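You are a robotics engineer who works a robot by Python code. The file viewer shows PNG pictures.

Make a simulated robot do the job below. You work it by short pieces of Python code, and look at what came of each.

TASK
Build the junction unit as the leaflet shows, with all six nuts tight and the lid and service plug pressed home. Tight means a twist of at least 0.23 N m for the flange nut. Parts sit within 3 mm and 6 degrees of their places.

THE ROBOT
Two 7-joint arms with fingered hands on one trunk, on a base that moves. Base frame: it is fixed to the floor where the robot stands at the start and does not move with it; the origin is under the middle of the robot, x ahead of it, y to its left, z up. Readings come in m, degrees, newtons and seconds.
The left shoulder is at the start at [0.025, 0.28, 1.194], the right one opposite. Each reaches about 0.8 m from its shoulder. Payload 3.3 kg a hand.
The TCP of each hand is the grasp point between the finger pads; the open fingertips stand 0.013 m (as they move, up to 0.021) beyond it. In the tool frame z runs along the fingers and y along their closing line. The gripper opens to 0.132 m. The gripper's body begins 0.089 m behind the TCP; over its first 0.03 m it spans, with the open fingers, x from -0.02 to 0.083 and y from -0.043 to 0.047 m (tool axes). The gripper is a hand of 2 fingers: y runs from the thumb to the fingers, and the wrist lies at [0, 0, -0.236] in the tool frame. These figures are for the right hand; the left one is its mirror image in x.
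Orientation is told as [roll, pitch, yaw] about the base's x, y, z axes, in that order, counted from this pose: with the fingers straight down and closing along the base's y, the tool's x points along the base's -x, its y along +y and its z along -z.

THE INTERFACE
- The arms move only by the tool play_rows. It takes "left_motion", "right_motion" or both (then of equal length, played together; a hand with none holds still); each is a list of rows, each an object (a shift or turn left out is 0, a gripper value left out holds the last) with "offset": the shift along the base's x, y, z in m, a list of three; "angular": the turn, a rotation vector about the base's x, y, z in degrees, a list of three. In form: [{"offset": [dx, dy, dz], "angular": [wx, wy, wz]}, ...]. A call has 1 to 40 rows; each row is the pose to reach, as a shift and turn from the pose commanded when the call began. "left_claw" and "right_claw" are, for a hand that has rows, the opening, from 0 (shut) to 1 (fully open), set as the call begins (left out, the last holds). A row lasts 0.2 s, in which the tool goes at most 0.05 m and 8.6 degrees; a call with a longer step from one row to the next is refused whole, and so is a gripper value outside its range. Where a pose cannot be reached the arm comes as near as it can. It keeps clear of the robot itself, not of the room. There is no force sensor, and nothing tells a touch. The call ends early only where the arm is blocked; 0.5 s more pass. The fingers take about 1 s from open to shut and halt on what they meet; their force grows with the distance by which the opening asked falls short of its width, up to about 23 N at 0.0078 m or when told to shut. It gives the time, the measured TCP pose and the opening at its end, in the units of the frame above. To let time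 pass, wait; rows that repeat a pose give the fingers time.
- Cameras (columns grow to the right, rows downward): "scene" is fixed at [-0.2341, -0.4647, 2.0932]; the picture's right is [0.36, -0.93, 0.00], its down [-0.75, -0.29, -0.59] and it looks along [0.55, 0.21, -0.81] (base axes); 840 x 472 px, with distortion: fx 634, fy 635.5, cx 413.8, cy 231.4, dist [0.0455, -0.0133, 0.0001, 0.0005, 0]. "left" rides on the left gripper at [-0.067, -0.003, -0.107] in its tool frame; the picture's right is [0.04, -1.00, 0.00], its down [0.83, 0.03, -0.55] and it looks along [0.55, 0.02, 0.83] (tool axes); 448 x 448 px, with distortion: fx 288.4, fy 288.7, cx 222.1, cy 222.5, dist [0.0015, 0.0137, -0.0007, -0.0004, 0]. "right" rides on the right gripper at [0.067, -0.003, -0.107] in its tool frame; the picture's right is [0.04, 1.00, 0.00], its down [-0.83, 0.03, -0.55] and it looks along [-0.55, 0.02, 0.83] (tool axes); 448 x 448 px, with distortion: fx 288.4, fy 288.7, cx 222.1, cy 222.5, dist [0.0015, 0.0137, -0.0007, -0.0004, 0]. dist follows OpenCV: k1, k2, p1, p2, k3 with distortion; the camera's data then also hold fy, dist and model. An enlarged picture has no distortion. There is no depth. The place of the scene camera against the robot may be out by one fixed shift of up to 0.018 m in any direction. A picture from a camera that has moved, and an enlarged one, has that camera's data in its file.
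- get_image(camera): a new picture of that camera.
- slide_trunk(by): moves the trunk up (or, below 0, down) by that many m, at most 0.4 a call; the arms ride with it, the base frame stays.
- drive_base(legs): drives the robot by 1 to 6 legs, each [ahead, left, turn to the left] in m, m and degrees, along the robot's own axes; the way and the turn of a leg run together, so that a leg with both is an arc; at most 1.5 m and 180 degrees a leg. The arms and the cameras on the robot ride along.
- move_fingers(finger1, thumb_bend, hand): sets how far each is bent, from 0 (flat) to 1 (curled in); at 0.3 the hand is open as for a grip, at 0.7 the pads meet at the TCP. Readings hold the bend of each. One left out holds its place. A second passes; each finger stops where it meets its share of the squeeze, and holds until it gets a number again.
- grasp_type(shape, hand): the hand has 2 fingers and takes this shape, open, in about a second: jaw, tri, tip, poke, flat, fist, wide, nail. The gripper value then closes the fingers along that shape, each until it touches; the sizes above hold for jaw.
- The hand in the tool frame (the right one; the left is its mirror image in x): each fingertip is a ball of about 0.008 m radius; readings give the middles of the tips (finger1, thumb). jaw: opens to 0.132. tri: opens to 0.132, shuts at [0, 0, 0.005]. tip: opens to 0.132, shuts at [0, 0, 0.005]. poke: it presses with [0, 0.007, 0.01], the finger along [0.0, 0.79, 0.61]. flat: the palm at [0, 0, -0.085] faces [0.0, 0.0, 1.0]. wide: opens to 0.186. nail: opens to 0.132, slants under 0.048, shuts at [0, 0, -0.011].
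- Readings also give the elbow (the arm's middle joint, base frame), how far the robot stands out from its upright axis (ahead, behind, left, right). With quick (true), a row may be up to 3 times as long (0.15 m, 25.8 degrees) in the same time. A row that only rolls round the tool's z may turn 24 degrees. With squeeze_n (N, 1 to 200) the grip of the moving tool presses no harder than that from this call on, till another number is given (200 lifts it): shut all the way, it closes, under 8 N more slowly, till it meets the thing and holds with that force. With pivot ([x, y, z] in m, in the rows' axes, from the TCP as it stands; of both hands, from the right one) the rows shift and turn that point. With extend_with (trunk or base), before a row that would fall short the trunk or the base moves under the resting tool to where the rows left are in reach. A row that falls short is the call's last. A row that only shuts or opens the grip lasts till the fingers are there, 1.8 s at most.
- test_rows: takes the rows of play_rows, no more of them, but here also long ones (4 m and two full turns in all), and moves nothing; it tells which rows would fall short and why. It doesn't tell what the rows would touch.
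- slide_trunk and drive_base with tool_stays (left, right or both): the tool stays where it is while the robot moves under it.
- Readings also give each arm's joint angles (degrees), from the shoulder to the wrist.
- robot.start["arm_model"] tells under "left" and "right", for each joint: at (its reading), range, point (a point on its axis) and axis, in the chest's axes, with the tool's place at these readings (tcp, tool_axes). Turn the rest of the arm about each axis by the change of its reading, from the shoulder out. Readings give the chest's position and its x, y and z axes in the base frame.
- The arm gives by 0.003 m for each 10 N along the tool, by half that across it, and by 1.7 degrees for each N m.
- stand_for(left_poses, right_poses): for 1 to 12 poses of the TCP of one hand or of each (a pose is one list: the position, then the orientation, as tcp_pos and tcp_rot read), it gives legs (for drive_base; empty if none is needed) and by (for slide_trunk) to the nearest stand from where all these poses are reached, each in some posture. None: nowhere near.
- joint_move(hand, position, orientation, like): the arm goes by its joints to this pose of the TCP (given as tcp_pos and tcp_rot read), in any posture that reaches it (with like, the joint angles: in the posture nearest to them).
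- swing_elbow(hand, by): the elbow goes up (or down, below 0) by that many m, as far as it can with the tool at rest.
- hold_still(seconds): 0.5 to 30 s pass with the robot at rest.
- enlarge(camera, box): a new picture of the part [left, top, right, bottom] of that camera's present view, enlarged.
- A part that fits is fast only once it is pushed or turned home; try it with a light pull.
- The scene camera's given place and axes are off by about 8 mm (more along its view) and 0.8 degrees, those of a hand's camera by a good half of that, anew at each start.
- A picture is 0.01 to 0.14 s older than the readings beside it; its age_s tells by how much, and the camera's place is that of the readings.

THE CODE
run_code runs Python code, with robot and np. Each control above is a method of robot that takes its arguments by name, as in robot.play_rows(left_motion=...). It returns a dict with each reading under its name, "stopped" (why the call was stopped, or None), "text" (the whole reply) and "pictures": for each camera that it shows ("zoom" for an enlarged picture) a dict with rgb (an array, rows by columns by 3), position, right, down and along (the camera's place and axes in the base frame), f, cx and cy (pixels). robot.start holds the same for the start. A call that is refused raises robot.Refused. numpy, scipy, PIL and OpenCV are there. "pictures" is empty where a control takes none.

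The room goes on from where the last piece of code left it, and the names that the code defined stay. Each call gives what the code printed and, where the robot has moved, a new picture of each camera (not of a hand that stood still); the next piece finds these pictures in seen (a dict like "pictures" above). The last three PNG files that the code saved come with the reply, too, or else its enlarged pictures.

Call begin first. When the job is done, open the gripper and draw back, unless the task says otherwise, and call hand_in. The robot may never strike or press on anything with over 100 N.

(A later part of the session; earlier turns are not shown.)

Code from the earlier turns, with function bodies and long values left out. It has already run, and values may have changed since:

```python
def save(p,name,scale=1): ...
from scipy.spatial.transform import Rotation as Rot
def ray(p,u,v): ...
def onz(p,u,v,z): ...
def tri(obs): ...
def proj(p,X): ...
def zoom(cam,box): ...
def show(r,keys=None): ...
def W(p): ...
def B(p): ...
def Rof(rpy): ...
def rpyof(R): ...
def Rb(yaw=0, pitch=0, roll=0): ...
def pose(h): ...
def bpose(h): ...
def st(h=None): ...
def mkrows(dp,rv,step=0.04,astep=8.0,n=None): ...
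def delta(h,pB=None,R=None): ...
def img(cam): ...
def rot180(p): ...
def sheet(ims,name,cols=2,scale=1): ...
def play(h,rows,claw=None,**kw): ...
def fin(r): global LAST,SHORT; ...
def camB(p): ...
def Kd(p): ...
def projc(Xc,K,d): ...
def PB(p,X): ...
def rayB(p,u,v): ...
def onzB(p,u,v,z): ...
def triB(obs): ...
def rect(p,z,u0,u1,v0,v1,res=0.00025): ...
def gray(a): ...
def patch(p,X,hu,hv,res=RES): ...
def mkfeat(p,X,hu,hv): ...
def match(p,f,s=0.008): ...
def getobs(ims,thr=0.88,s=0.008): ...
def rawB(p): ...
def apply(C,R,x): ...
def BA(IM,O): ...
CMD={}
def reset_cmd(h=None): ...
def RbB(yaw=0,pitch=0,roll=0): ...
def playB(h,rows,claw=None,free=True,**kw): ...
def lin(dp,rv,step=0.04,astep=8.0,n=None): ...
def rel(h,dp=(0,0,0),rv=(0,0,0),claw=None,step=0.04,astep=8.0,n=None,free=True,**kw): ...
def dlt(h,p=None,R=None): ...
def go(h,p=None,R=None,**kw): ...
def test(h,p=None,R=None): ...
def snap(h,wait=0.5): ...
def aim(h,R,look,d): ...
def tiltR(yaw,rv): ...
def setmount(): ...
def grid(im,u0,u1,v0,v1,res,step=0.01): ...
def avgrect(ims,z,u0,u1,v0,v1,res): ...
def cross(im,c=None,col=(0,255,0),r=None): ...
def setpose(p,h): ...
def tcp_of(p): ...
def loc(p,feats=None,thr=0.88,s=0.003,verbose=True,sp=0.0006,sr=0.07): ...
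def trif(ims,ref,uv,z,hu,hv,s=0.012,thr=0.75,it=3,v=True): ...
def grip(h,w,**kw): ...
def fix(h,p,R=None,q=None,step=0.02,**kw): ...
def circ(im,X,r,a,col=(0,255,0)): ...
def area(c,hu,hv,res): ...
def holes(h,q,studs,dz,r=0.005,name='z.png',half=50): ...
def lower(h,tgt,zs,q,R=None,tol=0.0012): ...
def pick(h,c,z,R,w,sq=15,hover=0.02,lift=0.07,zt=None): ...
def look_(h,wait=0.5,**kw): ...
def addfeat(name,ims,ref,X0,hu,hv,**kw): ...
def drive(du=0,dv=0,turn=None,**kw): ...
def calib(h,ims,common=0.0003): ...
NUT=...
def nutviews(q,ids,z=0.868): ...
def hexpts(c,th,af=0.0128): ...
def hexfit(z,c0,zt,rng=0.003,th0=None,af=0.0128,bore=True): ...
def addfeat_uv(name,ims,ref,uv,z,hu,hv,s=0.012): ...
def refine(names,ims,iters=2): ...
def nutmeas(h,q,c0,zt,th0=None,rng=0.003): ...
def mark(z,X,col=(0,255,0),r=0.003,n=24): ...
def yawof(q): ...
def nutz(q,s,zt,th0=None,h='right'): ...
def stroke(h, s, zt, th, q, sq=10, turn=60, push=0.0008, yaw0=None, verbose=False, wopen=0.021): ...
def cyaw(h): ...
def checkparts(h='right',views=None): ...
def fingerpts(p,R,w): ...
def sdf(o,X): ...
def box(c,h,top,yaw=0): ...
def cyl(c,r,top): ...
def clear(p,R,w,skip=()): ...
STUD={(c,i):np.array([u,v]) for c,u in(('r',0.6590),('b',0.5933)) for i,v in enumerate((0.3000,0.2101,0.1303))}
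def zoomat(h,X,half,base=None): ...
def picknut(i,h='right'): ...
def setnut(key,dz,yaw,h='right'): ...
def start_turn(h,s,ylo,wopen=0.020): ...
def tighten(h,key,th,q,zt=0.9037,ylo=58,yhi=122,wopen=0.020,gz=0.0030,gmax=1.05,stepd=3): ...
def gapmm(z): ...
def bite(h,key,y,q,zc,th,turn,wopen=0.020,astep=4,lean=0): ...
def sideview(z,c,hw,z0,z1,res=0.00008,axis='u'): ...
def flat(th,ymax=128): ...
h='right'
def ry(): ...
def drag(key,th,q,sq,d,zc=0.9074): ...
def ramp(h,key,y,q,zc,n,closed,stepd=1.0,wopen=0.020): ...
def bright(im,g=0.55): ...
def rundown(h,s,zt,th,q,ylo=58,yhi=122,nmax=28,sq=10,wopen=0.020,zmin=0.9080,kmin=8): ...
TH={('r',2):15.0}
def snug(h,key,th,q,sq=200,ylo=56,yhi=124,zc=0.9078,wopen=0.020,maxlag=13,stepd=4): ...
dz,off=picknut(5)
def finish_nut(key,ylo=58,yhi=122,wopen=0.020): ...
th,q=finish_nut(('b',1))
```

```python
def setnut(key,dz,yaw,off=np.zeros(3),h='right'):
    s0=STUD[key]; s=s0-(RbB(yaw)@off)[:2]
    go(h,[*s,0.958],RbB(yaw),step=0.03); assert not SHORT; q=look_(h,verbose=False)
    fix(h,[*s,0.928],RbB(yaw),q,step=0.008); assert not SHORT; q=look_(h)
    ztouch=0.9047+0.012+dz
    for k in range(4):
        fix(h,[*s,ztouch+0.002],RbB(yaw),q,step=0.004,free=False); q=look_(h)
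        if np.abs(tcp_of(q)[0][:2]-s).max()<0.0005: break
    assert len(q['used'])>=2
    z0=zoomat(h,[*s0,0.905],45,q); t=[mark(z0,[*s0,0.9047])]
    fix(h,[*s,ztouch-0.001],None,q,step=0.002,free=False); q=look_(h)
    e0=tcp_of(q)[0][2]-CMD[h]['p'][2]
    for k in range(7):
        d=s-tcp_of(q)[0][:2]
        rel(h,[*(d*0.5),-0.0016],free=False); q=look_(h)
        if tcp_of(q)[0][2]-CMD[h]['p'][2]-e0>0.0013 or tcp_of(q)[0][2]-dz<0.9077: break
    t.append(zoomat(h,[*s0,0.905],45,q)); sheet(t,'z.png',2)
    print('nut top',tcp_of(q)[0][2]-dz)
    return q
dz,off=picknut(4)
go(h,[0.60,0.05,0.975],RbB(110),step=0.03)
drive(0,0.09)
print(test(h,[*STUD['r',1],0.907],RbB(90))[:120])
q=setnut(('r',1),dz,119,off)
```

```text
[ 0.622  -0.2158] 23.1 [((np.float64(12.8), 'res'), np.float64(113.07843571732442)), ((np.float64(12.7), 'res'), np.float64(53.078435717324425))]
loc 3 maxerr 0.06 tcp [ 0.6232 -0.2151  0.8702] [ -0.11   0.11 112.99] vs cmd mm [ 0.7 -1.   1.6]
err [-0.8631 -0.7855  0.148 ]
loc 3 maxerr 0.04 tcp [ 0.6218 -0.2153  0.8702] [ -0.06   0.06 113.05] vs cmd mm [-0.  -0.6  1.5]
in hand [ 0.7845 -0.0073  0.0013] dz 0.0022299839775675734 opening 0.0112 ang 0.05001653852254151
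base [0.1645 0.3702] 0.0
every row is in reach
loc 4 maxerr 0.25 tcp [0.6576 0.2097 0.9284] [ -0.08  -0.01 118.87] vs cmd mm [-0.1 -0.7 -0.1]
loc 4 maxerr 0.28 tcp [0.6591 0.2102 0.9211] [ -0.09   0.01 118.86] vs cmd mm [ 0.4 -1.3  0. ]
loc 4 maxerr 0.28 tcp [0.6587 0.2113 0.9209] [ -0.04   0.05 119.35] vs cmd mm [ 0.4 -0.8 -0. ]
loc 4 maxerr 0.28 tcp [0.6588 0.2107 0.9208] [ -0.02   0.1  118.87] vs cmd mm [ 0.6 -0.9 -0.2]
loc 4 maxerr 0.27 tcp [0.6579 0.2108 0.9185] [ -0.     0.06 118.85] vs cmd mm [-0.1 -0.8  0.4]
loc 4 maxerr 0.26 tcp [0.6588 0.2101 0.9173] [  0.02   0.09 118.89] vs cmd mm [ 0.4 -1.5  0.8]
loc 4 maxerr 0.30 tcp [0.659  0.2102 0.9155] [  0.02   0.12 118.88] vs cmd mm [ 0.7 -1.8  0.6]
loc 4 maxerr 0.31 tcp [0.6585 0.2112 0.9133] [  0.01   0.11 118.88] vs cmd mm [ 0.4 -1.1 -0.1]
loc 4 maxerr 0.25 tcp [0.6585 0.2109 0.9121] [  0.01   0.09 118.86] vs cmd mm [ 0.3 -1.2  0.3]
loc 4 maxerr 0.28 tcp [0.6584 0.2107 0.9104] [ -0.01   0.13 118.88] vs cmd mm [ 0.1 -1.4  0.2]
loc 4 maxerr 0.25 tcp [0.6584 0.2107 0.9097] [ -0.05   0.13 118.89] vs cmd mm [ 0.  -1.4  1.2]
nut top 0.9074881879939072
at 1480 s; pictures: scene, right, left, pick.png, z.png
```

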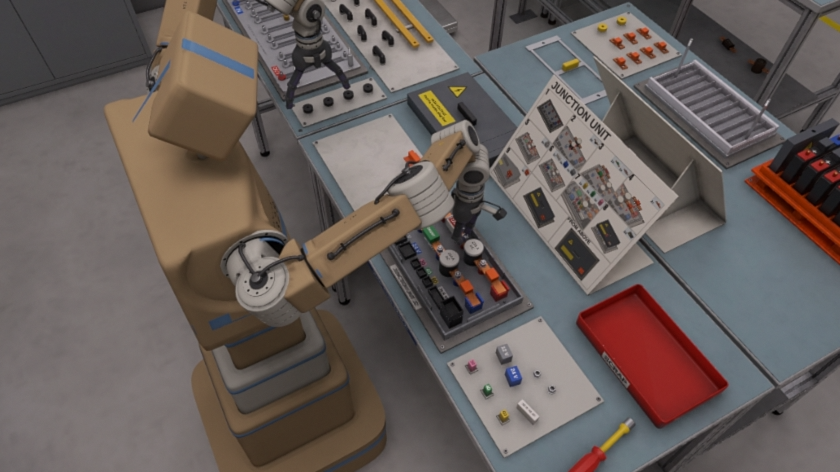

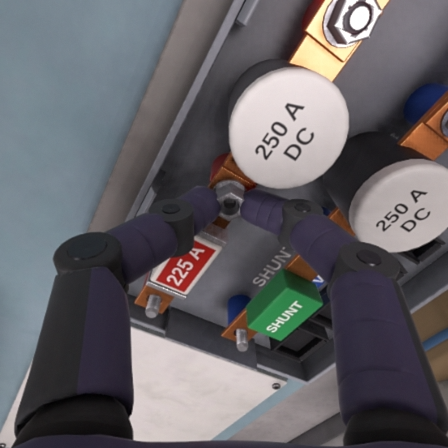

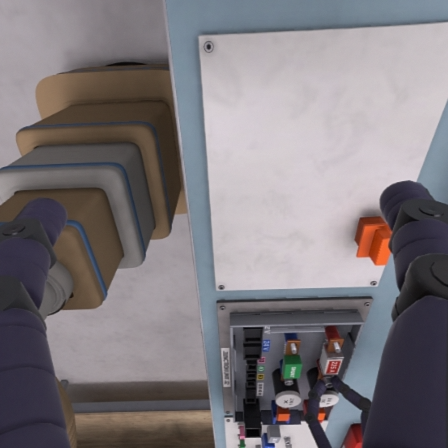

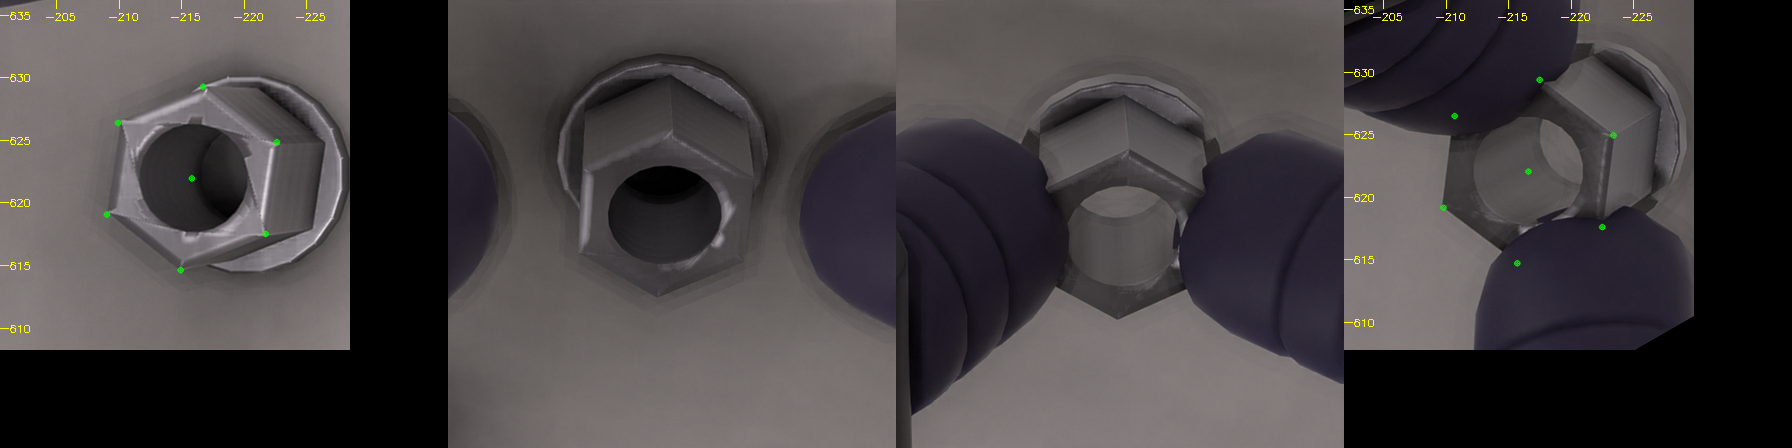

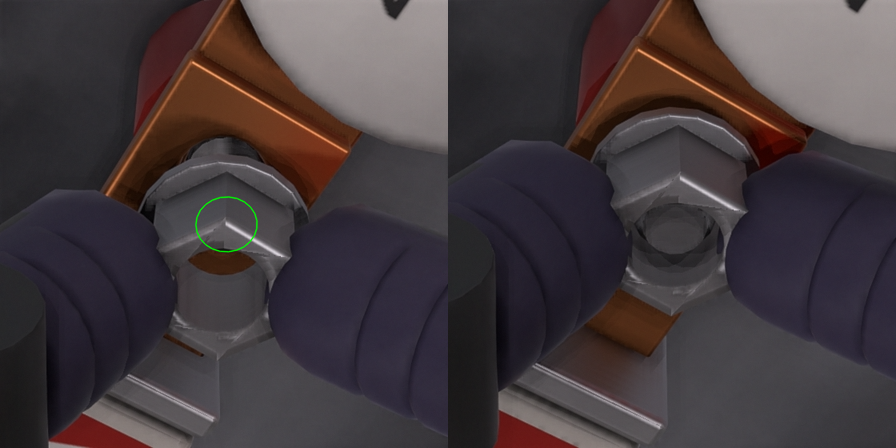

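```python
th,q=finish_nut(('r',1),ylo=60,yhi=121,wopen=0.019)
```

```text
loc 5 maxerr 0.37 tcp [0.6587 0.2109 0.9103] [ 0.22 -0.01 59.98] vs cmd mm [ 0.3 -1.2  1.3]
loc 6 maxerr 0.44 tcp [0.6586 0.2107 0.9117] [ 0.2   0.05 59.94] vs cmd mm [ 0.2 -1.4  1.2]
z 0.9084 th 31.9 lat -0.1
0 y 122/121 z 0.9082 th 32.5 lag 1.5 lat -0.1 tcpz 0.9103 0.0081 5 total 59
1 y 122/121 z 0.9079 th 34.0 lag 2.3 lat -0.1 tcpz 0.9099 0.0089 5 total 118
2 y 124/121 z 0.9077 th 33.0 lag 0.2 lat -0.1 tcpz 0.9098 0.008 5 total 179
3 y 123/121 z 0.9076 th 34.1 lag 2.1 lat -0.1 tcpz 0.9109 0.0096 6 total 238
4 y 124/121 z 0.9073 th 34.7 lag 1.5 lat -0.1 tcpz 0.9105 0.0095 5 total 297
5 y 125/121 z 0.9071 th 33.6 lag -0.1 lat -0.1 tcpz 0.9092 0.0077 5 total 358
6 y 124/121 z 0.9069 th 33.7 lag 1.2 lat -0.1 tcpz 0.9088 0.007 5 total 418
7 y 124/121 z 0.9067 th 34.0 lag 1.4 lat -0.1 tcpz 0.9100 0.0067 5 total 478
8 y 124/121 z 0.9065 th 33.5 lag 0.6 lat -0.1 tcpz 0.9090 0.0075 5 total 538
9 y 124/121 z 0.9063 th 33.4 lag 0.6 lat -0.1 tcpz 0.9080 0.0073 5 total 599
10 y 123/121 z 0.9061 th 33.2 lag 1.1 lat -0.1 tcpz 0.9086 0.0075 5 total 659
11 y 123/121 z 0.9058 th 33.6 lag 1.0 lat -0.1 tcpz 0.9082 0.0079 5 total 718
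12 y 124/121 z 0.9057 th 34.1 lag 1.6 lat -0.1 tcpz 0.9082 0.009 5 total 778
13 y 124/121 z 0.9054 th 34.1 lag 1.0 lat -0.1 tcpz 0.9088 0.0086 5 total 838
14 y 124/121 z 0.9051 th 34.1 lag 1.1 lat -0.2 tcpz 0.9074 0.0091 5 total 898
15 y 124/121 z 0.9050 th 33.9 lag 0.9 lat -0.2 tcpz 0.9087 0.007 5 total 958
16 y 124/121 z 0.9048 th 34.0 lag 1.2 lat -0.2 tcpz 0.9085 0.0076 5 total 1018
17 y 124/121 z 0.9045 th 33.4 lag 0.1 lat -0.2 tcpz 0.9071 0.0097 5 total 1079
18 y 123/121 z 0.9043 th 33.8 lag 1.5 lat -0.2 tcpz 0.9076 0.0097 5 total 1138
19 y 124/121 z 0.9041 th 34.2 lag 1.4 lat -0.2 tcpz 0.9085 0.0109 5 total 1198
20 y 124/121 z 0.9039 th 33.9 lag 0.5 lat -0.2 tcpz 0.9070 0.0102 4 total 1258
21 y 124/121 z 0.9040 th 34.0 lag 1.3 lat -0.4 tcpz 0.9081 0.0098 5 total 1318
22 y 124/121 z 0.9039 th 42.3 lag 9.2 lat -0.4 tcpz 0.9081 0.0075 5 total 1370
sq 200 from 74 lags [4, 5, 6, 7] nut 42.3 -> 36.1 (6.1) z 0.9040
sq 200 from 123 lags [7, 9, 10, 12] nut 36.1 -> 29.2 (6.9) z 0.9043
sq 200 from 121 lags [3, 6, 10, 10, 12] nut 29.2 -> 22.9 (6.3) z 0.9042
sq 200 from 115 lags [3, 6, 10, 14] nut 22.9 -> 23.9 (-1.0) z 0.9042
at 1671 s; pictures: scene, right, z.png, z2.png
```

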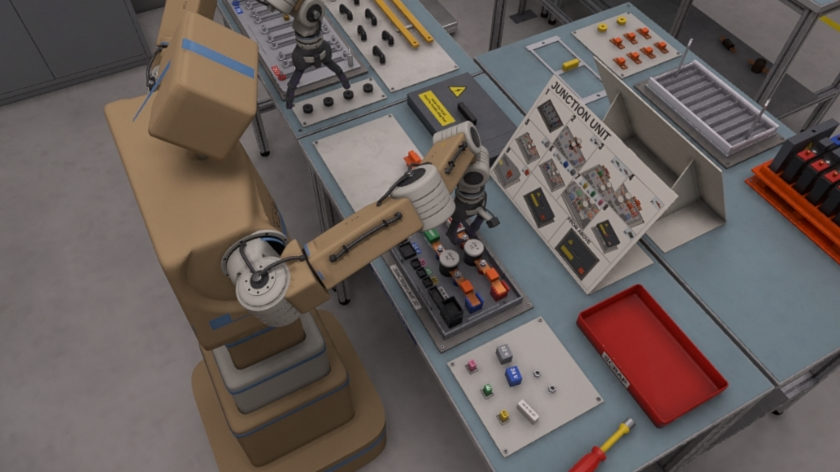

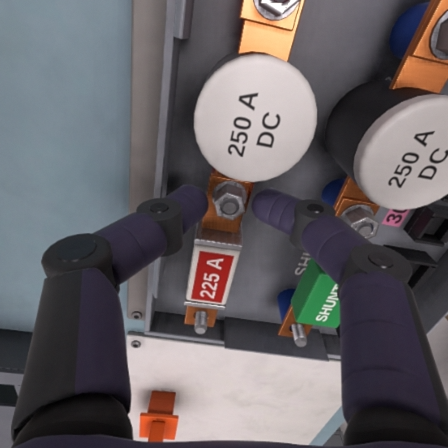

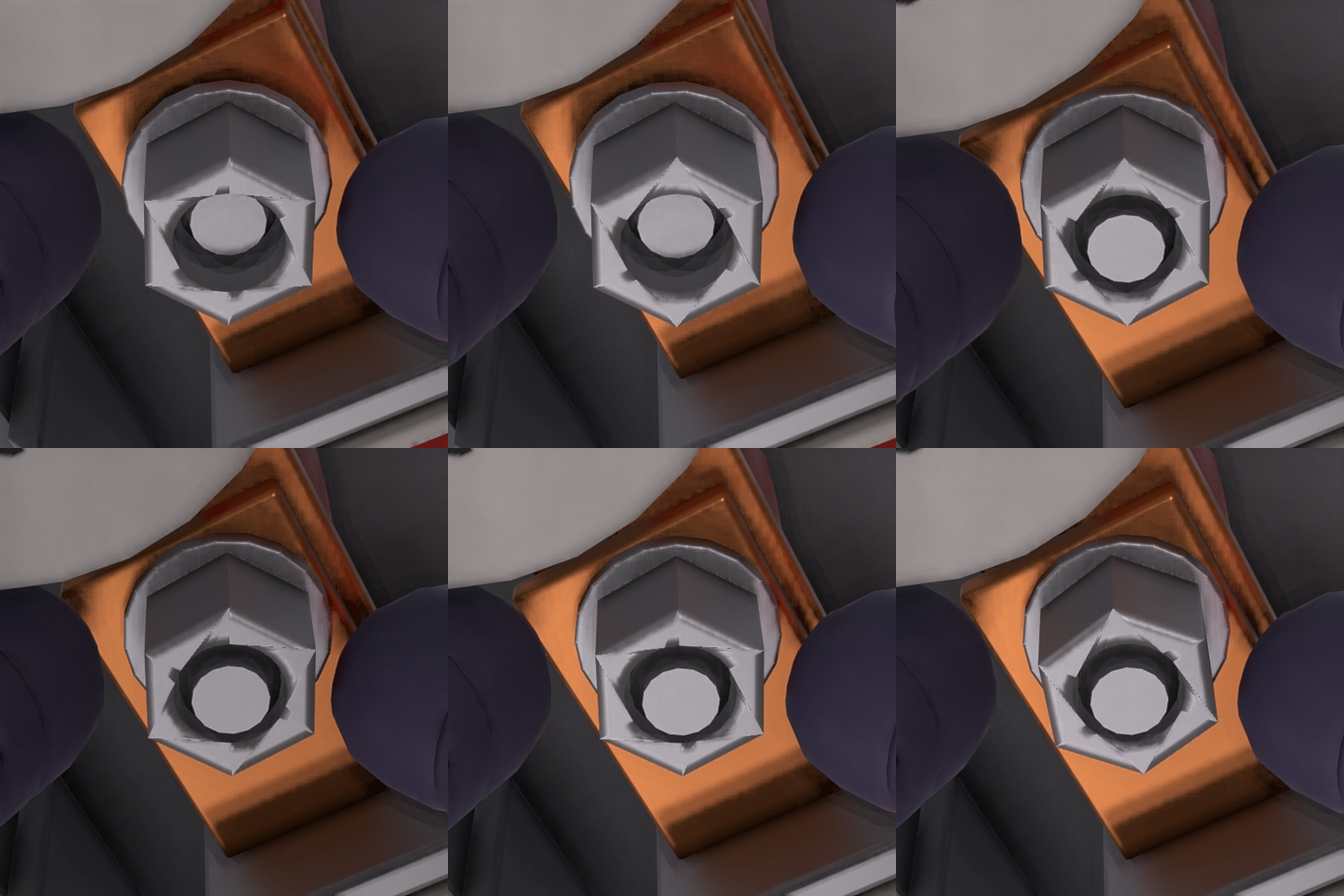

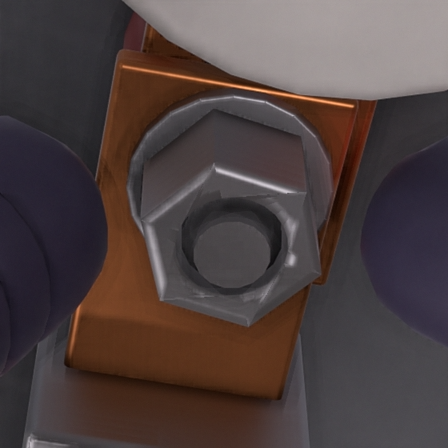

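```python
rel(h,[0,0,0.06],step=0.015)
V=checkparts(views=[([0.585,0.17,0.975],RbB(90)),([0.55,0.21,0.985],RbB(20)),([0.61,0.22,0.985],tiltR(160,[0,-20,0]))])
go(h,[0.58,0.06,0.975],RbB(90))
drive(0,-0.04)
print(test(h,[*NUT[3],0.96],RbB(90))[:120])
dz,off=picknut(3)
go(h,[0.60,0.10,0.975],RbB(110),step=0.03)
drive(0,0.09)
print(test(h,[*STUD['b',0],0.907],RbB(90))[:120])
q=setnut(('b',0),dz,120,off)
```

```text
cb [0.5946 0.1701 0.9143] moved mm [ 0.09 -0.01 -0.1 ] [0.05, 0.1, 0.07]
cr [0.6588 0.1696 0.9144] moved mm [ 0.26 -0.33 -0.22] [0.02, 0.18, 0.16]
shl [0.594  0.2551 0.91  ] moved mm [ 0.26  0.01 -0.08] [0.03, 0.04, 0.07]
ful [0.6597 0.2549 0.9034] moved mm [0.59 0.17 0.01] [0.09, 0.06, 0.14]
base [0.1647 0.3295] 0.1
every row is in reach
[ 0.635  -0.1764] 36.5 [((np.float64(21.8), 'nut2'), np.float64(126.50887283691497)), ((np.float64(16.9), 'r24'), np.float64(66.50887283691497))]
loc 3 maxerr 0.08 tcp [ 0.6351 -0.1762  0.8704] [ -0.39  -0.03 126.35] vs cmd mm [ 0.4 -0.  -0.4]
err [ 0.3593 -0.2378 -0.0947]
in hand [0.2836 1.436  0.0013] dz 0.0028398958351327774 opening 0.0082 ang 0.06401357537652075
base [0.161 0.419] -0.1
every row is in reach
loc 3 maxerr 0.06 tcp [0.5959 0.2995 0.9289] [ -0.1    0.29 120.24] vs cmd mm [ 1.  -1.7  1.1]
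loc 3 maxerr 0.07 tcp [0.5937 0.3007 0.921 ] [  0.32  -0.12 120.22] vs cmd mm [ 0.3 -2.   0.5]
loc 3 maxerr 0.03 tcp [0.5947 0.3009 0.9218] [ -0.33   0.11 119.74] vs cmd mm [ 0.6 -2.   0.8]
loc 3 maxerr 0.07 tcp [0.595  0.3007 0.918 ] [ -0.24   0.12 119.75] vs cmd mm [ 1.3 -2.3  0.2]
loc 3 maxerr 0.03 tcp [0.5947 0.3011 0.9162] [ -0.33   0.11 119.71] vs cmd mm [ 1.2 -2.1  0.1]
loc 3 maxerr 0.06 tcp [0.5935 0.3012 0.9151] [ -0.32   0.06 119.77] vs cmd mm [ 0.2 -1.9  0.6]
loc 3 maxerr 0.07 tcp [0.5942 0.3012 0.9136] [ -0.29   0.13 119.76] vs cmd mm [ 0.5 -1.8  0.7]
loc 3 maxerr 0.05 tcp [0.5946 0.3006 0.9121] [ -0.39   0.1  119.73] vs cmd mm [ 0.8 -2.3  0.8]
loc 3 maxerr 0.06 tcp [0.5946 0.3009 0.9115] [ -0.37   0.13 119.7 ] vs cmd mm [ 0.9 -2.2  1.8]
nut top 0.9087092454603725
at 1714 s; pictures: scene, right, left, pick.png, z.png
```

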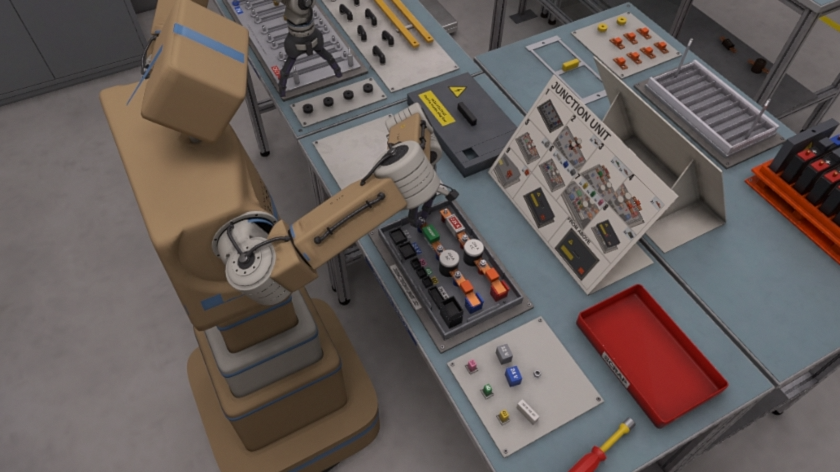

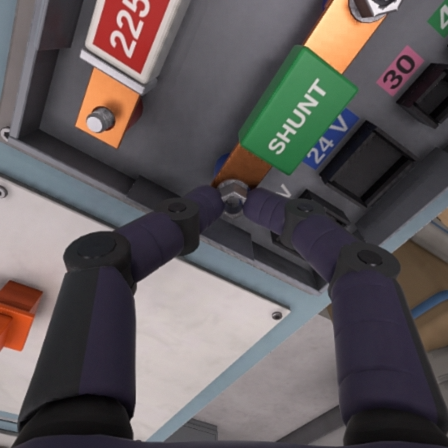

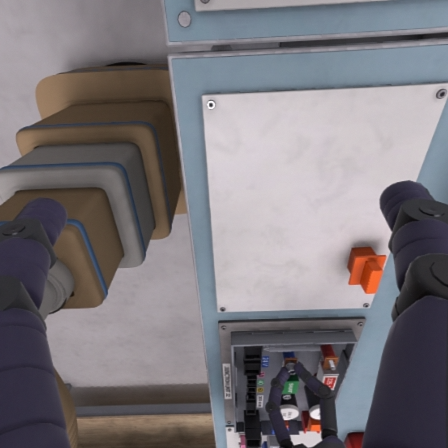

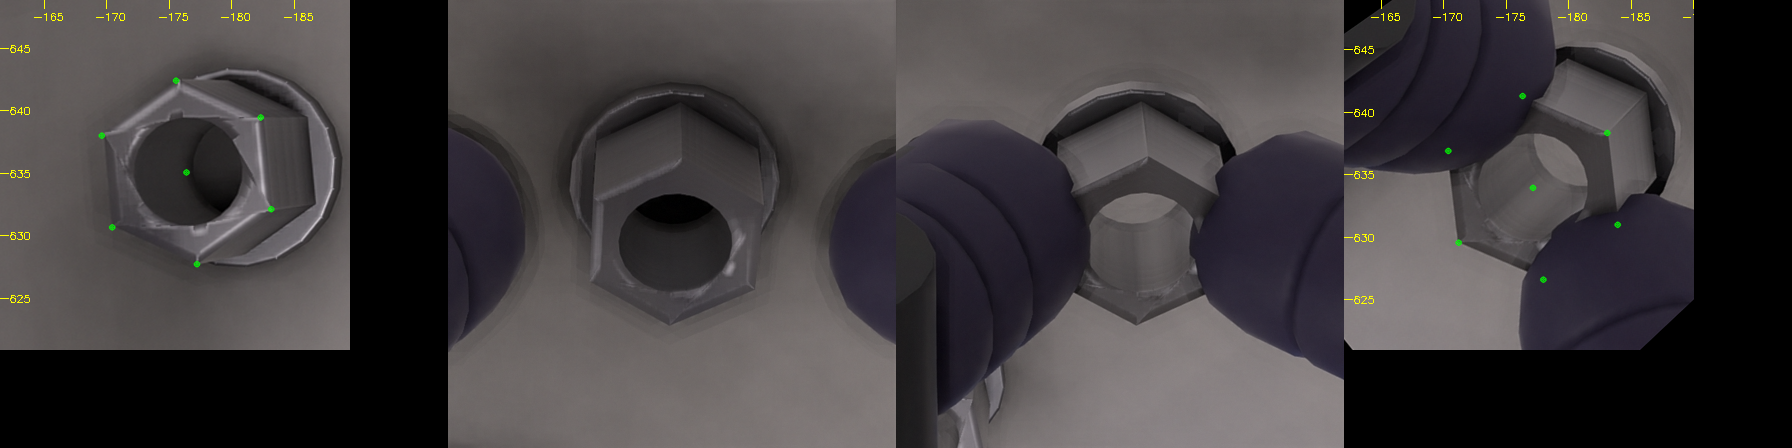

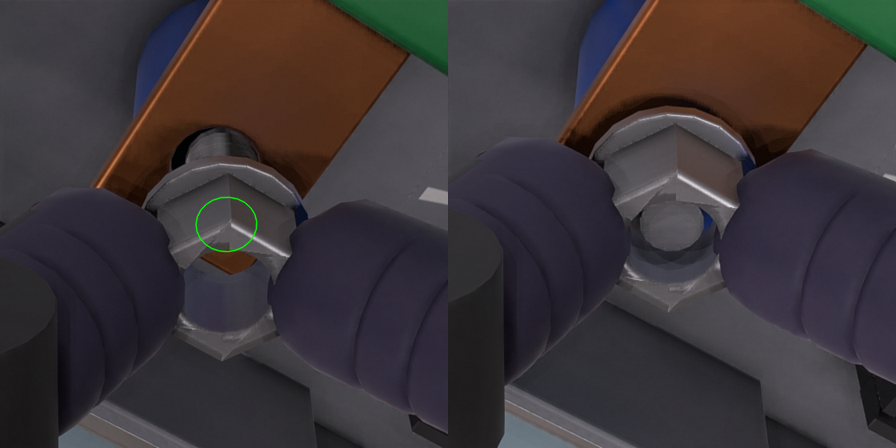

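```python
def start_turn(h,s,ylo,wopen=0.020):
    y0=cyaw(h); d=(RbB(y0)@off-RbB(ylo)@off)
    rel(h,[d[0],d[1],-0.0003],[0,0,ylo-y0],free=False); q=look_(h)
    grip(h,wopen); rel(h,[0,0,0.0015],free=False); q=look_(h)
    z2,th,lat,im,z=nutz(q,s,0.908,h=h); print('z %.4f th %.1f lat %.1f'%(z2,th,lat*1e3))
    return z2,th,q,z
th,q=finish_nut(('b',0))
```

```text
loc 4 maxerr 0.07 tcp [0.5946 0.299  0.9114] [-0.22  0.27 58.02] vs cmd mm [ 0.6 -2.5  2. ]
loc 4 maxerr 0.06 tcp [0.5942 0.2995 0.9116] [-0.24  0.28 58.01] vs cmd mm [ 0.2 -2.1  0.7]
z 0.9083 th 29.3 lat 0.2
0 y 119/119 z 0.9081 th 30.5 lag 2.3 lat 0.2 tcpz 0.9111 0.0082 4 total 59
1 y 120/120 z 0.9079 th 30.0 lag 2.1 lat 0.2 tcpz 0.9108 0.0104 4 total 119
2 y 120/120 z 0.9077 th 30.0 lag 2.1 lat 0.2 tcpz 0.9104 0.0091 4 total 179
3 y 120/120 z 0.9074 th 30.9 lag 2.7 lat 0.2 tcpz 0.9100 0.0096 4 total 238
4 y 121/121 z 0.9072 th 29.9 lag 2.0 lat 0.2 tcpz 0.9106 0.0098 4 total 299
5 y 120/120 z 0.9070 th 30.0 lag 2.0 lat 0.2 tcpz 0.9097 0.0093 4 total 359
6 y 120/120 z 0.9068 th 30.7 lag 2.7 lat 0.2 tcpz 0.9096 0.0088 4 total 419
7 y 121/121 z 0.9066 th 30.1 lag 2.0 lat 0.2 tcpz 0.9090 0.0091 4 total 479
8 y 120/120 z 0.9064 th 30.0 lag 2.0 lat 0.2 tcpz 0.9089 0.0065 4 total 539
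9 y 120/120 z 0.9062 th 30.9 lag 2.7 lat 0.2 tcpz 0.9085 0.0088 4 total 598
10 y 121/121 z 0.9060 th 29.4 lag 1.6 lat 0.2 tcpz 0.9082 0.0102 4 total 660
11 y 119/119 z 0.9058 th 29.9 lag 2.1 lat 0.2 tcpz 0.9087 0.0097 4 total 719
12 y 120/120 z 0.9056 th 30.9 lag 2.7 lat 0.2 tcpz 0.9094 0.0094 4 total 778
13 y 121/121 z 0.9054 th 28.6 lag 0.9 lat 0.2 tcpz 0.9076 0.0081 4 total 841
14 y 119/119 z 0.9052 th 30.1 lag 1.7 lat 0.2 tcpz 0.9092 0.0088 4 total 899
15 y 120/120 z 0.9049 th 30.4 lag 2.4 lat 0.2 tcpz 0.9080 0.0101 4 total 959
16 y 120/120 z 0.9047 th 31.1 lag 3.1 lat 0.2 tcpz 0.9079 0.0107 4 total 1018
17 y 121/121 z 0.9045 th 30.1 lag 2.2 lat 0.2 tcpz 0.9088 0.01 4 total 1079
18 y 120/120 z 0.9043 th 30.8 lag 2.7 lat 0.2 tcpz 0.9081 0.0093 4 total 1138
19 y 121/121 z 0.9041 th 29.3 lag 1.5 lat 0.2 tcpz 0.9081 0.0082 4 total 1200
20 y 119/119 z 0.9039 th 29.9 lag 1.7 lat 0.2 tcpz 0.9089 0.0079 4 total 1259
21 y 120/120 z 0.9037 th 31.8 lag 3.9 lat 0.2 tcpz 0.9087 0.0094 4 total 1318
22 y 122/122 z 0.9037 th 55.8 lag 27.9 lat 0.2 tcpz 0.9083 0.0084 4 total 1353
sq 200 from 88 lags [3, 5, 7, 10, 10, 10, 13] nut 55.8 -> 45.1 (10.8) z 0.9036
sq 200 from 77 lags [3, 7, 8, 11, 13] nut 45.1 -> 39.8 (5.3) z 0.9035
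sq 200 from 72 lags [3, 6, 9, 12] nut 39.8 -> 38.8 (1.0) z 0.9035
at 1903 s; pictures: scene, right, z.png, z2.png
```

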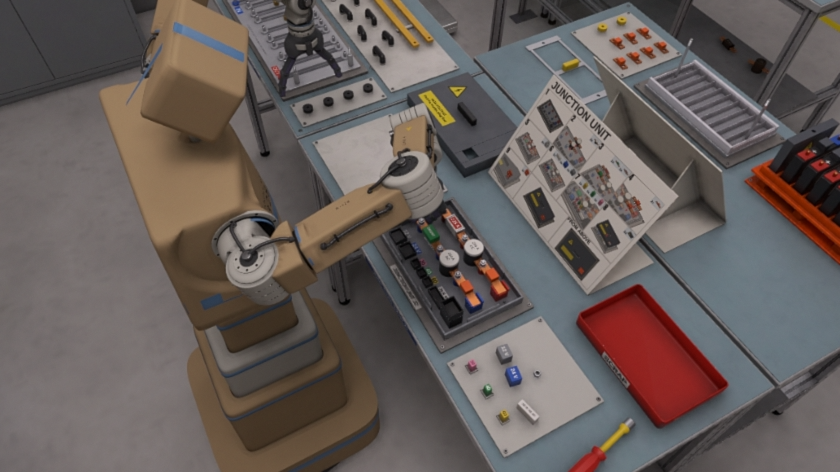

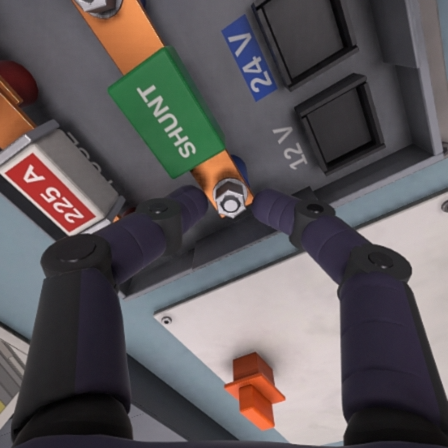

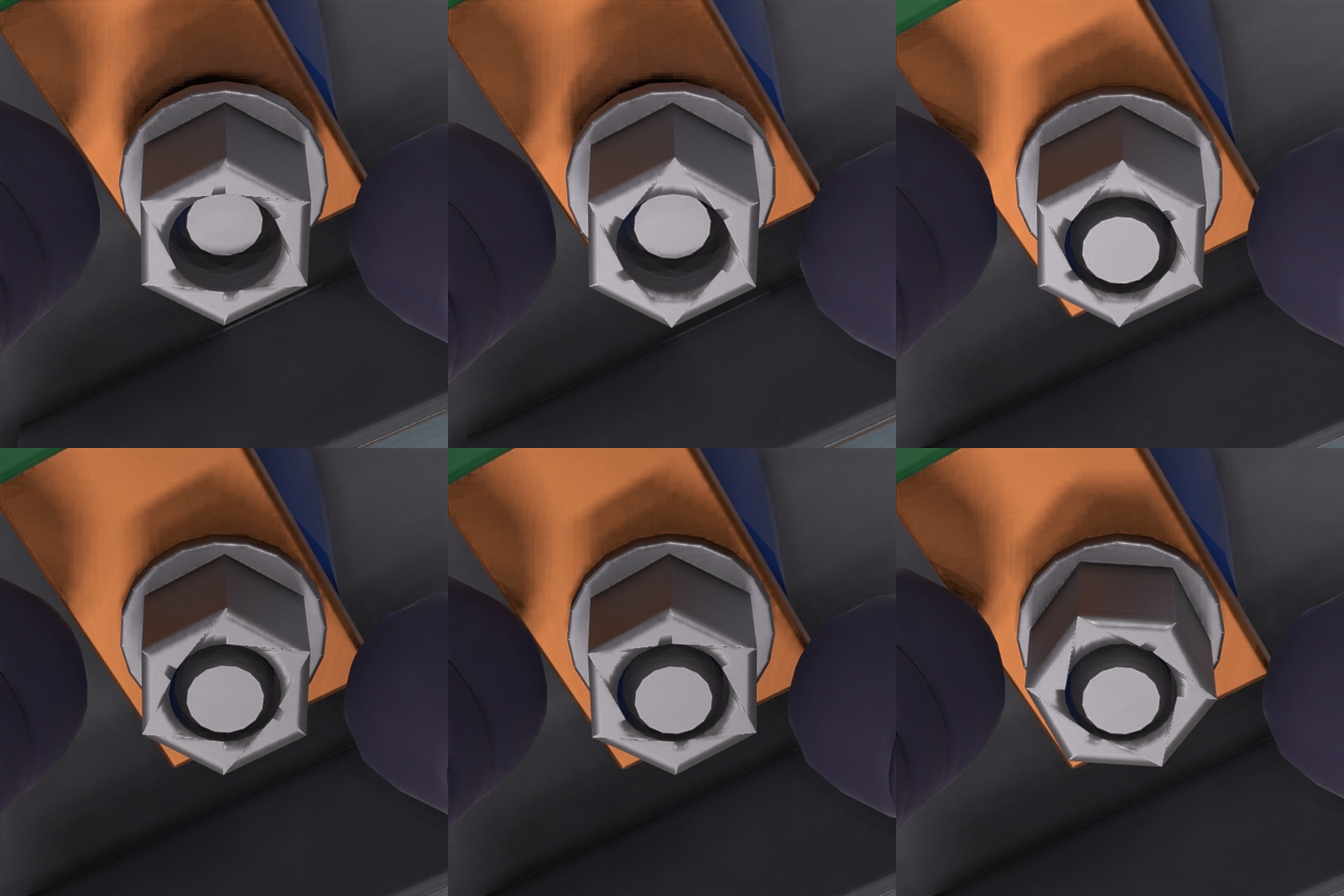

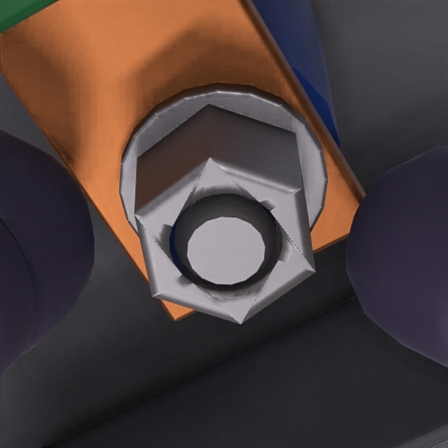

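```python
rel(h,[0,0,0.06],step=0.015)
go(h,[0.58,0.10,0.975],RbB(90))
drive(0,-0.06)
print(test(h,[*NUT[2],0.96],RbB(90))[:120])
dz,off=picknut(2)
go(h,[0.60,0.12,0.975],RbB(110),step=0.03)
drive(0,0.10)
print(test(h,[*STUD['r',0],0.907],RbB(90))[:120])
q=setnut(('r',0),dz,119,off)
```

```text
base [0.1678 0.3575] 0.2
every row is in reach
[ 0.6277 -0.1347] 47.5 [((np.float64(20.3), 'r24'), np.float64(137.51923276238512)), ((np.float64(10.2), 'r12'), np.float64(17.519232762385116))]
loc 4 maxerr 0.06 tcp [ 0.6276 -0.1357  0.8702] [ -0.06   0.26 137.76] vs cmd mm [ 1.6 -0.1  0.8]
err [0.6429 0.3278 0.0517]
loc 4 maxerr 0.05 tcp [ 0.628  -0.1348  0.8708] [ -0.1    0.27 137.78] vs cmd mm [1.4 0.5 1.3]
in hand [0.309  1.2529 0.0005] dz 0.003050674017583188 opening 0.0105 ang -0.15395559302297102
base [0.1646 0.4609] -0.3
every row is in reach
loc 4 maxerr 0.09 tcp [0.6593 0.3003 0.9272] [  0.02  -0.09 118.92] vs cmd mm [ 0.3 -1.3  0.5]
loc 4 maxerr 0.26 tcp [0.66   0.3008 0.922 ] [  0.07  -0.1  118.91] vs cmd mm [ 0.4 -1.4  0.8]
loc 4 maxerr 0.18 tcp [0.6593 0.3009 0.9187] [  0.05  -0.06 118.9 ] vs cmd mm [-0.2 -1.4  0.7]
loc 4 maxerr 0.23 tcp [0.6602 0.3002 0.9168] [  0.04  -0.07 118.93] vs cmd mm [ 0.4 -2.1  0.5]
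loc 4 maxerr 0.16 tcp [0.6599 0.3013 0.9157] [  0.01  -0.15 118.95] vs cmd mm [ 0.1 -1.4  0.9]
loc 3 maxerr 0.09 tcp [0.6598 0.301  0.9129] [  0.15  -0.15 118.89] vs cmd mm [ 0.  -1.4 -0.2]
loc 3 maxerr 0.11 tcp [0.6596 0.3007 0.9109] [  0.21  -0.12 118.87] vs cmd mm [-0.3 -1.6 -0.6]
loc 3 maxerr 0.09 tcp [0.6593 0.3008 0.9105] [  0.15  -0.1  118.89] vs cmd mm [-0.7 -1.6  0.5]
nut top 0.9074029525212118
at 1937 s; pictures: scene, right, left, pick.png, z.png
```

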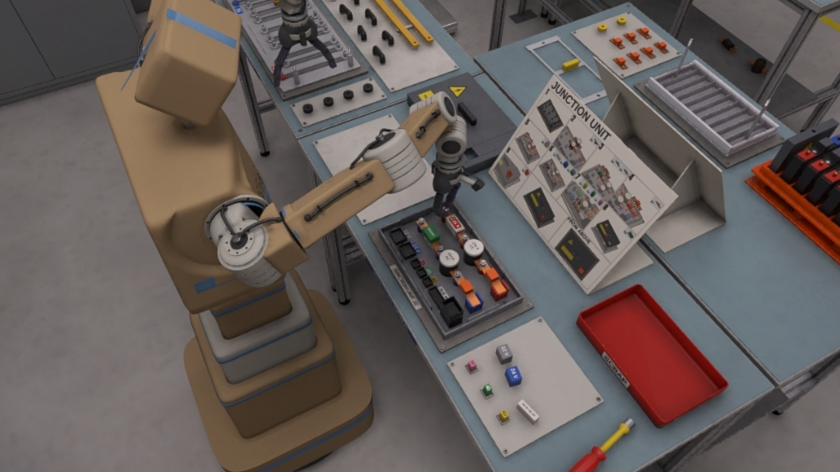

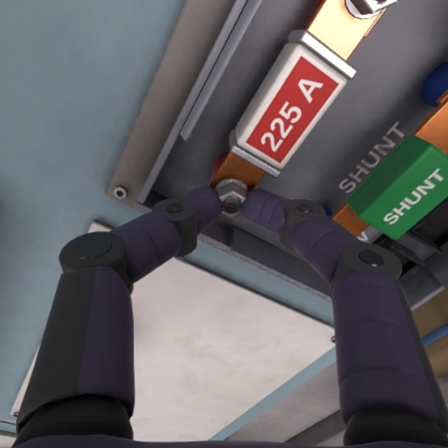

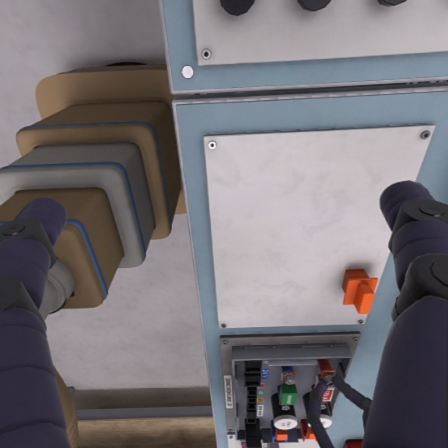

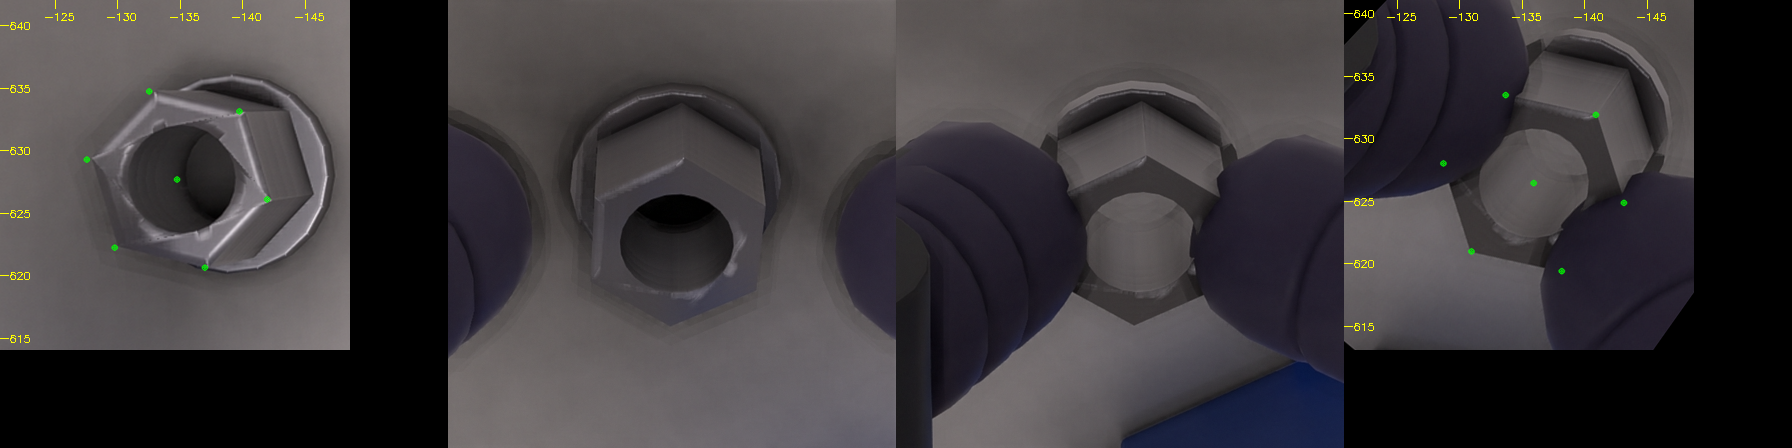

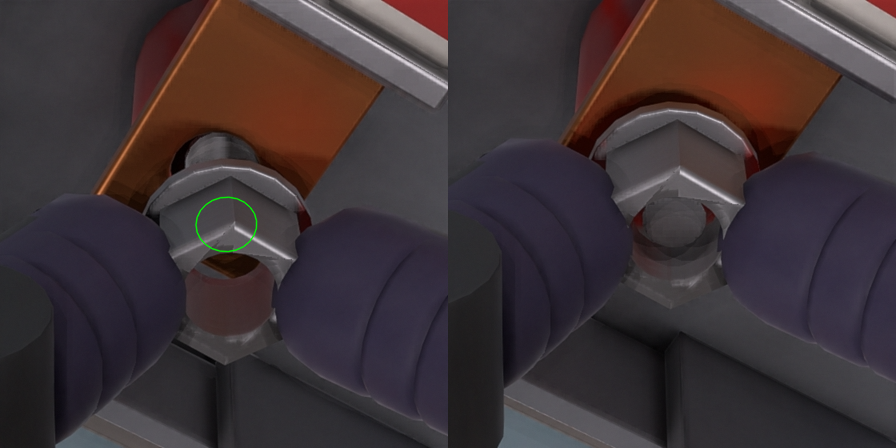

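```python
th,q=finish_nut(('r',0),ylo=60,yhi=121,wopen=0.019); print(TH)
```

```text
loc 2 maxerr 0.02 tcp [0.6602 0.2997 0.9109] [ 0.34  0.24 60.13] vs cmd mm [-0.1 -1.5  1.3]
loc 2 maxerr 0.02 tcp [0.6598 0.2997 0.9116] [ 0.38  0.17 60.14] vs cmd mm [-0.6 -1.4  0.5]
z 0.9079 th 31.6 lat 0.3
0 y 122/121 z 0.9078 th 33.0 lag 2.2 lat 0.3 tcpz 0.9115 0.0094 2 total 59
1 y 123/121 z 0.9076 th 33.3 lag 1.8 lat 0.2 tcpz 0.9092 0.0097 2 total 118
2 y 123/121 z 0.9073 th 33.5 lag 1.0 lat 0.3 tcpz 0.9100 0.0093 2 total 178
3 y 124/121 z 0.9072 th 34.1 lag 1.7 lat 0.2 tcpz 0.9102 0.0117 2 total 237
4 y 124/121 z 0.9069 th 33.7 lag 0.6 lat 0.3 tcpz 0.9081 0.01 2 total 298
5 y 124/121 z 0.9067 th 33.5 lag 0.8 lat 0.3 tcpz 0.9085 0.0094 2 total 358
6 y 123/121 z 0.9066 th 34.3 lag 1.9 lat 0.2 tcpz 0.9092 0.0101 2 total 417
7 y 124/121 z 0.9063 th 34.4 lag 1.1 lat 0.2 tcpz 0.9086 0.0108 2 total 477
8 y 124/121 z 0.9060 th 33.7 lag 0.1 lat 0.3 tcpz 0.9100 0.0096 2 total 538
9 y 124/121 z 0.9059 th 33.8 lag 1.3 lat 0.3 tcpz 0.9084 0.0089 2 total 598
10 y 124/121 z 0.9057 th 34.0 lag 1.0 lat 0.3 tcpz 0.9085 0.0085 2 total 658
11 y 124/121 z 0.9054 th 34.5 lag 1.6 lat 0.3 tcpz 0.9096 0.0096 2 total 717
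12 y 125/121 z 0.9053 th 34.4 lag 0.8 lat 0.2 tcpz 0.9083 0.0077 2 total 777
13 y 124/121 z 0.9051 th 34.2 lag 0.8 lat 0.3 tcpz 0.9088 0.009 2 total 837
14 y 124/121 z 0.9048 th 33.5 lag 0.4 lat 0.3 tcpz 0.9075 0.0091 2 total 898
15 y 124/121 z 0.9046 th 34.6 lag 2.1 lat 0.3 tcpz 0.9082 0.0086 2 total 957
16 y 125/121 z 0.9045 th 34.0 lag 0.5 lat 0.3 tcpz 0.9093 0.008 2 total 1018
17 y 124/121 z 0.9042 th 33.6 lag 0.6 lat 0.3 tcpz 0.9086 0.0091 2 total 1078
18 y 124/121 z 0.9040 th 34.2 lag 1.4 lat 0.3 tcpz 0.9084 0.0089 2 total 1137
19 y 124/121 z 0.9038 th 34.4 lag 1.1 lat 0.3 tcpz 0.9084 0.0108 2 total 1197
20 y 124/121 z 0.9036 th 33.3 lag 0.2 lat 0.3 tcpz 0.9082 0.0104 2 total 1258
21 y 123/121 z 0.9034 th 33.4 lag 0.9 lat 0.3 tcpz 0.9084 0.0103 2 total 1318
22 y 123/121 z 0.9033 th 52.5 lag 20.3 lat 0.3 tcpz 0.9081 0.0094 2 total 1359
sq 200 from 84 lags [3, 5, 7, 9, 10, 9, 10] nut 52.5 -> 39.0 (13.5) z 0.9031
sq 200 from 71 lags [3, 8, 10] nut 39.0 -> 39.0 (0.1) z 0.9032
{('r', 2): 15.0, ('b', 2): np.float64(22.422372648368942), ('b', 1): np.float64(12.142824529876652), ('r', 1): np.float64(23.933297608438128), ('b', 0): np.float64(38.835305292844886), ('r', 0): np.float64(38.97718700765188)}
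at 2120 s; pictures: scene, right, z.png, z2.png
```

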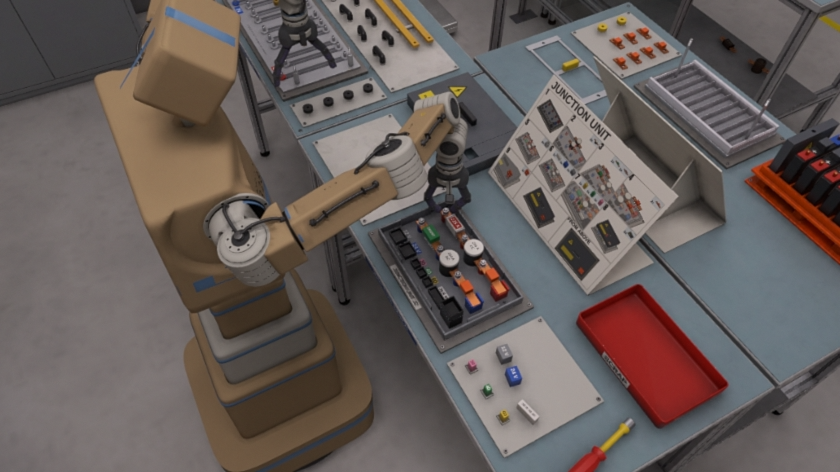

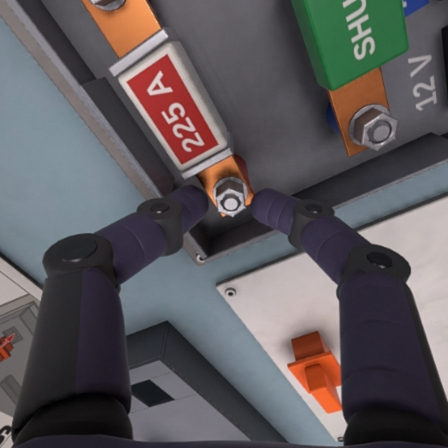

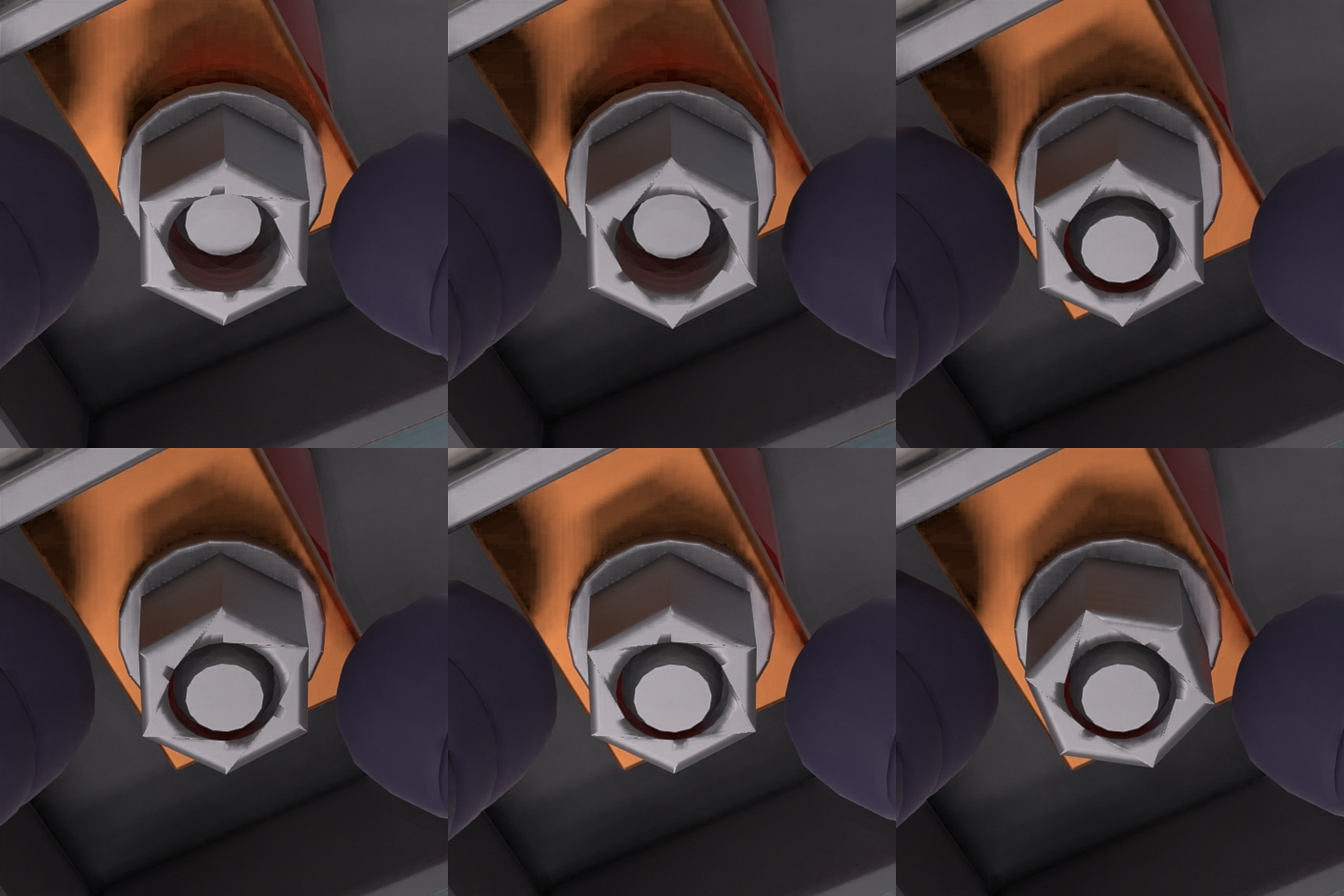

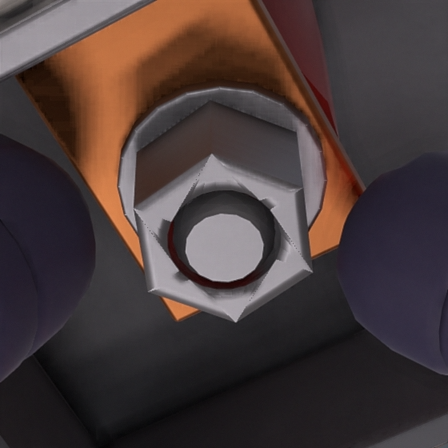

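```python
rel(h,[0,0,0.07],step=0.015)
go(h,[0.54,0.16,1.02],RbB(150),claw=0.06/0.132)
go('left',[0.46,0.76,1.08],RbB(90))
drive(-0.10,0); drive(0,-0.56)
DV=[]
for p,R in [([0.50,-0.335,1.0],tiltR(191,[0,-20,0]))]:
    print(test(h,p,R)[:200])
dyaw=11.3; ax=np.array([np.cos(np.radians(dyaw)),np.sin(np.radians(dyaw)),0])
def Rdrv(delta): return Rot.from_euler('z',dyaw,degrees=True).as_matrix()@tiltR(180,[0,-(90-delta),0])
for dl,zz_ in((45,0.97),(15,0.95),(15,0.868)): print(dl,test(h,[0.555,-0.338,zz_],Rdrv(dl))[:250])
st()
```

```text
base [0.0605 0.4597] 0.0
base [ 0.0629 -0.1024] 0.1
every row is in reach
45 every row is in reach
15 right hand would fall short: row 9, 10, 11 (row 9: the arm can't take that pose from this posture; short by 0.003 m and 2.0 degrees; another posture of the arm reaches the last pose; with extend_with the robot looks for a place from which the rows ar
15 right hand would fall short: row 9, 10, 11 (row 9: the arm can't take that pose from this posture; short by 0.016 m and 7.0 degrees; another posture of the arm reaches the last pose; with extend_with the robot looks for a place from which the rows ar
left B [0.3545 0.1949 1.082 ] [-0.1  0.  90.4] open 0.1316 q [154.8, 43.3, -123.1, 126.8, -75.8, 42.7, -14.0] elb [0.2039 0.3571 1.3863]
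right B [ 0.4389 -0.4032  1.0192] [ -0.3  -0.3 150.5] open 0.0595 q [139.6, 34.7, -130.6, 109.2, -68.3, 32.8, -83.5] elb [ 0.2696 -0.5311  1.3648]
 base [ 0.0629 -0.1024] 0.1 chest z 1.1884 t 2130.2 stopped None
at 2130 s; pictures: scene, right, left
```

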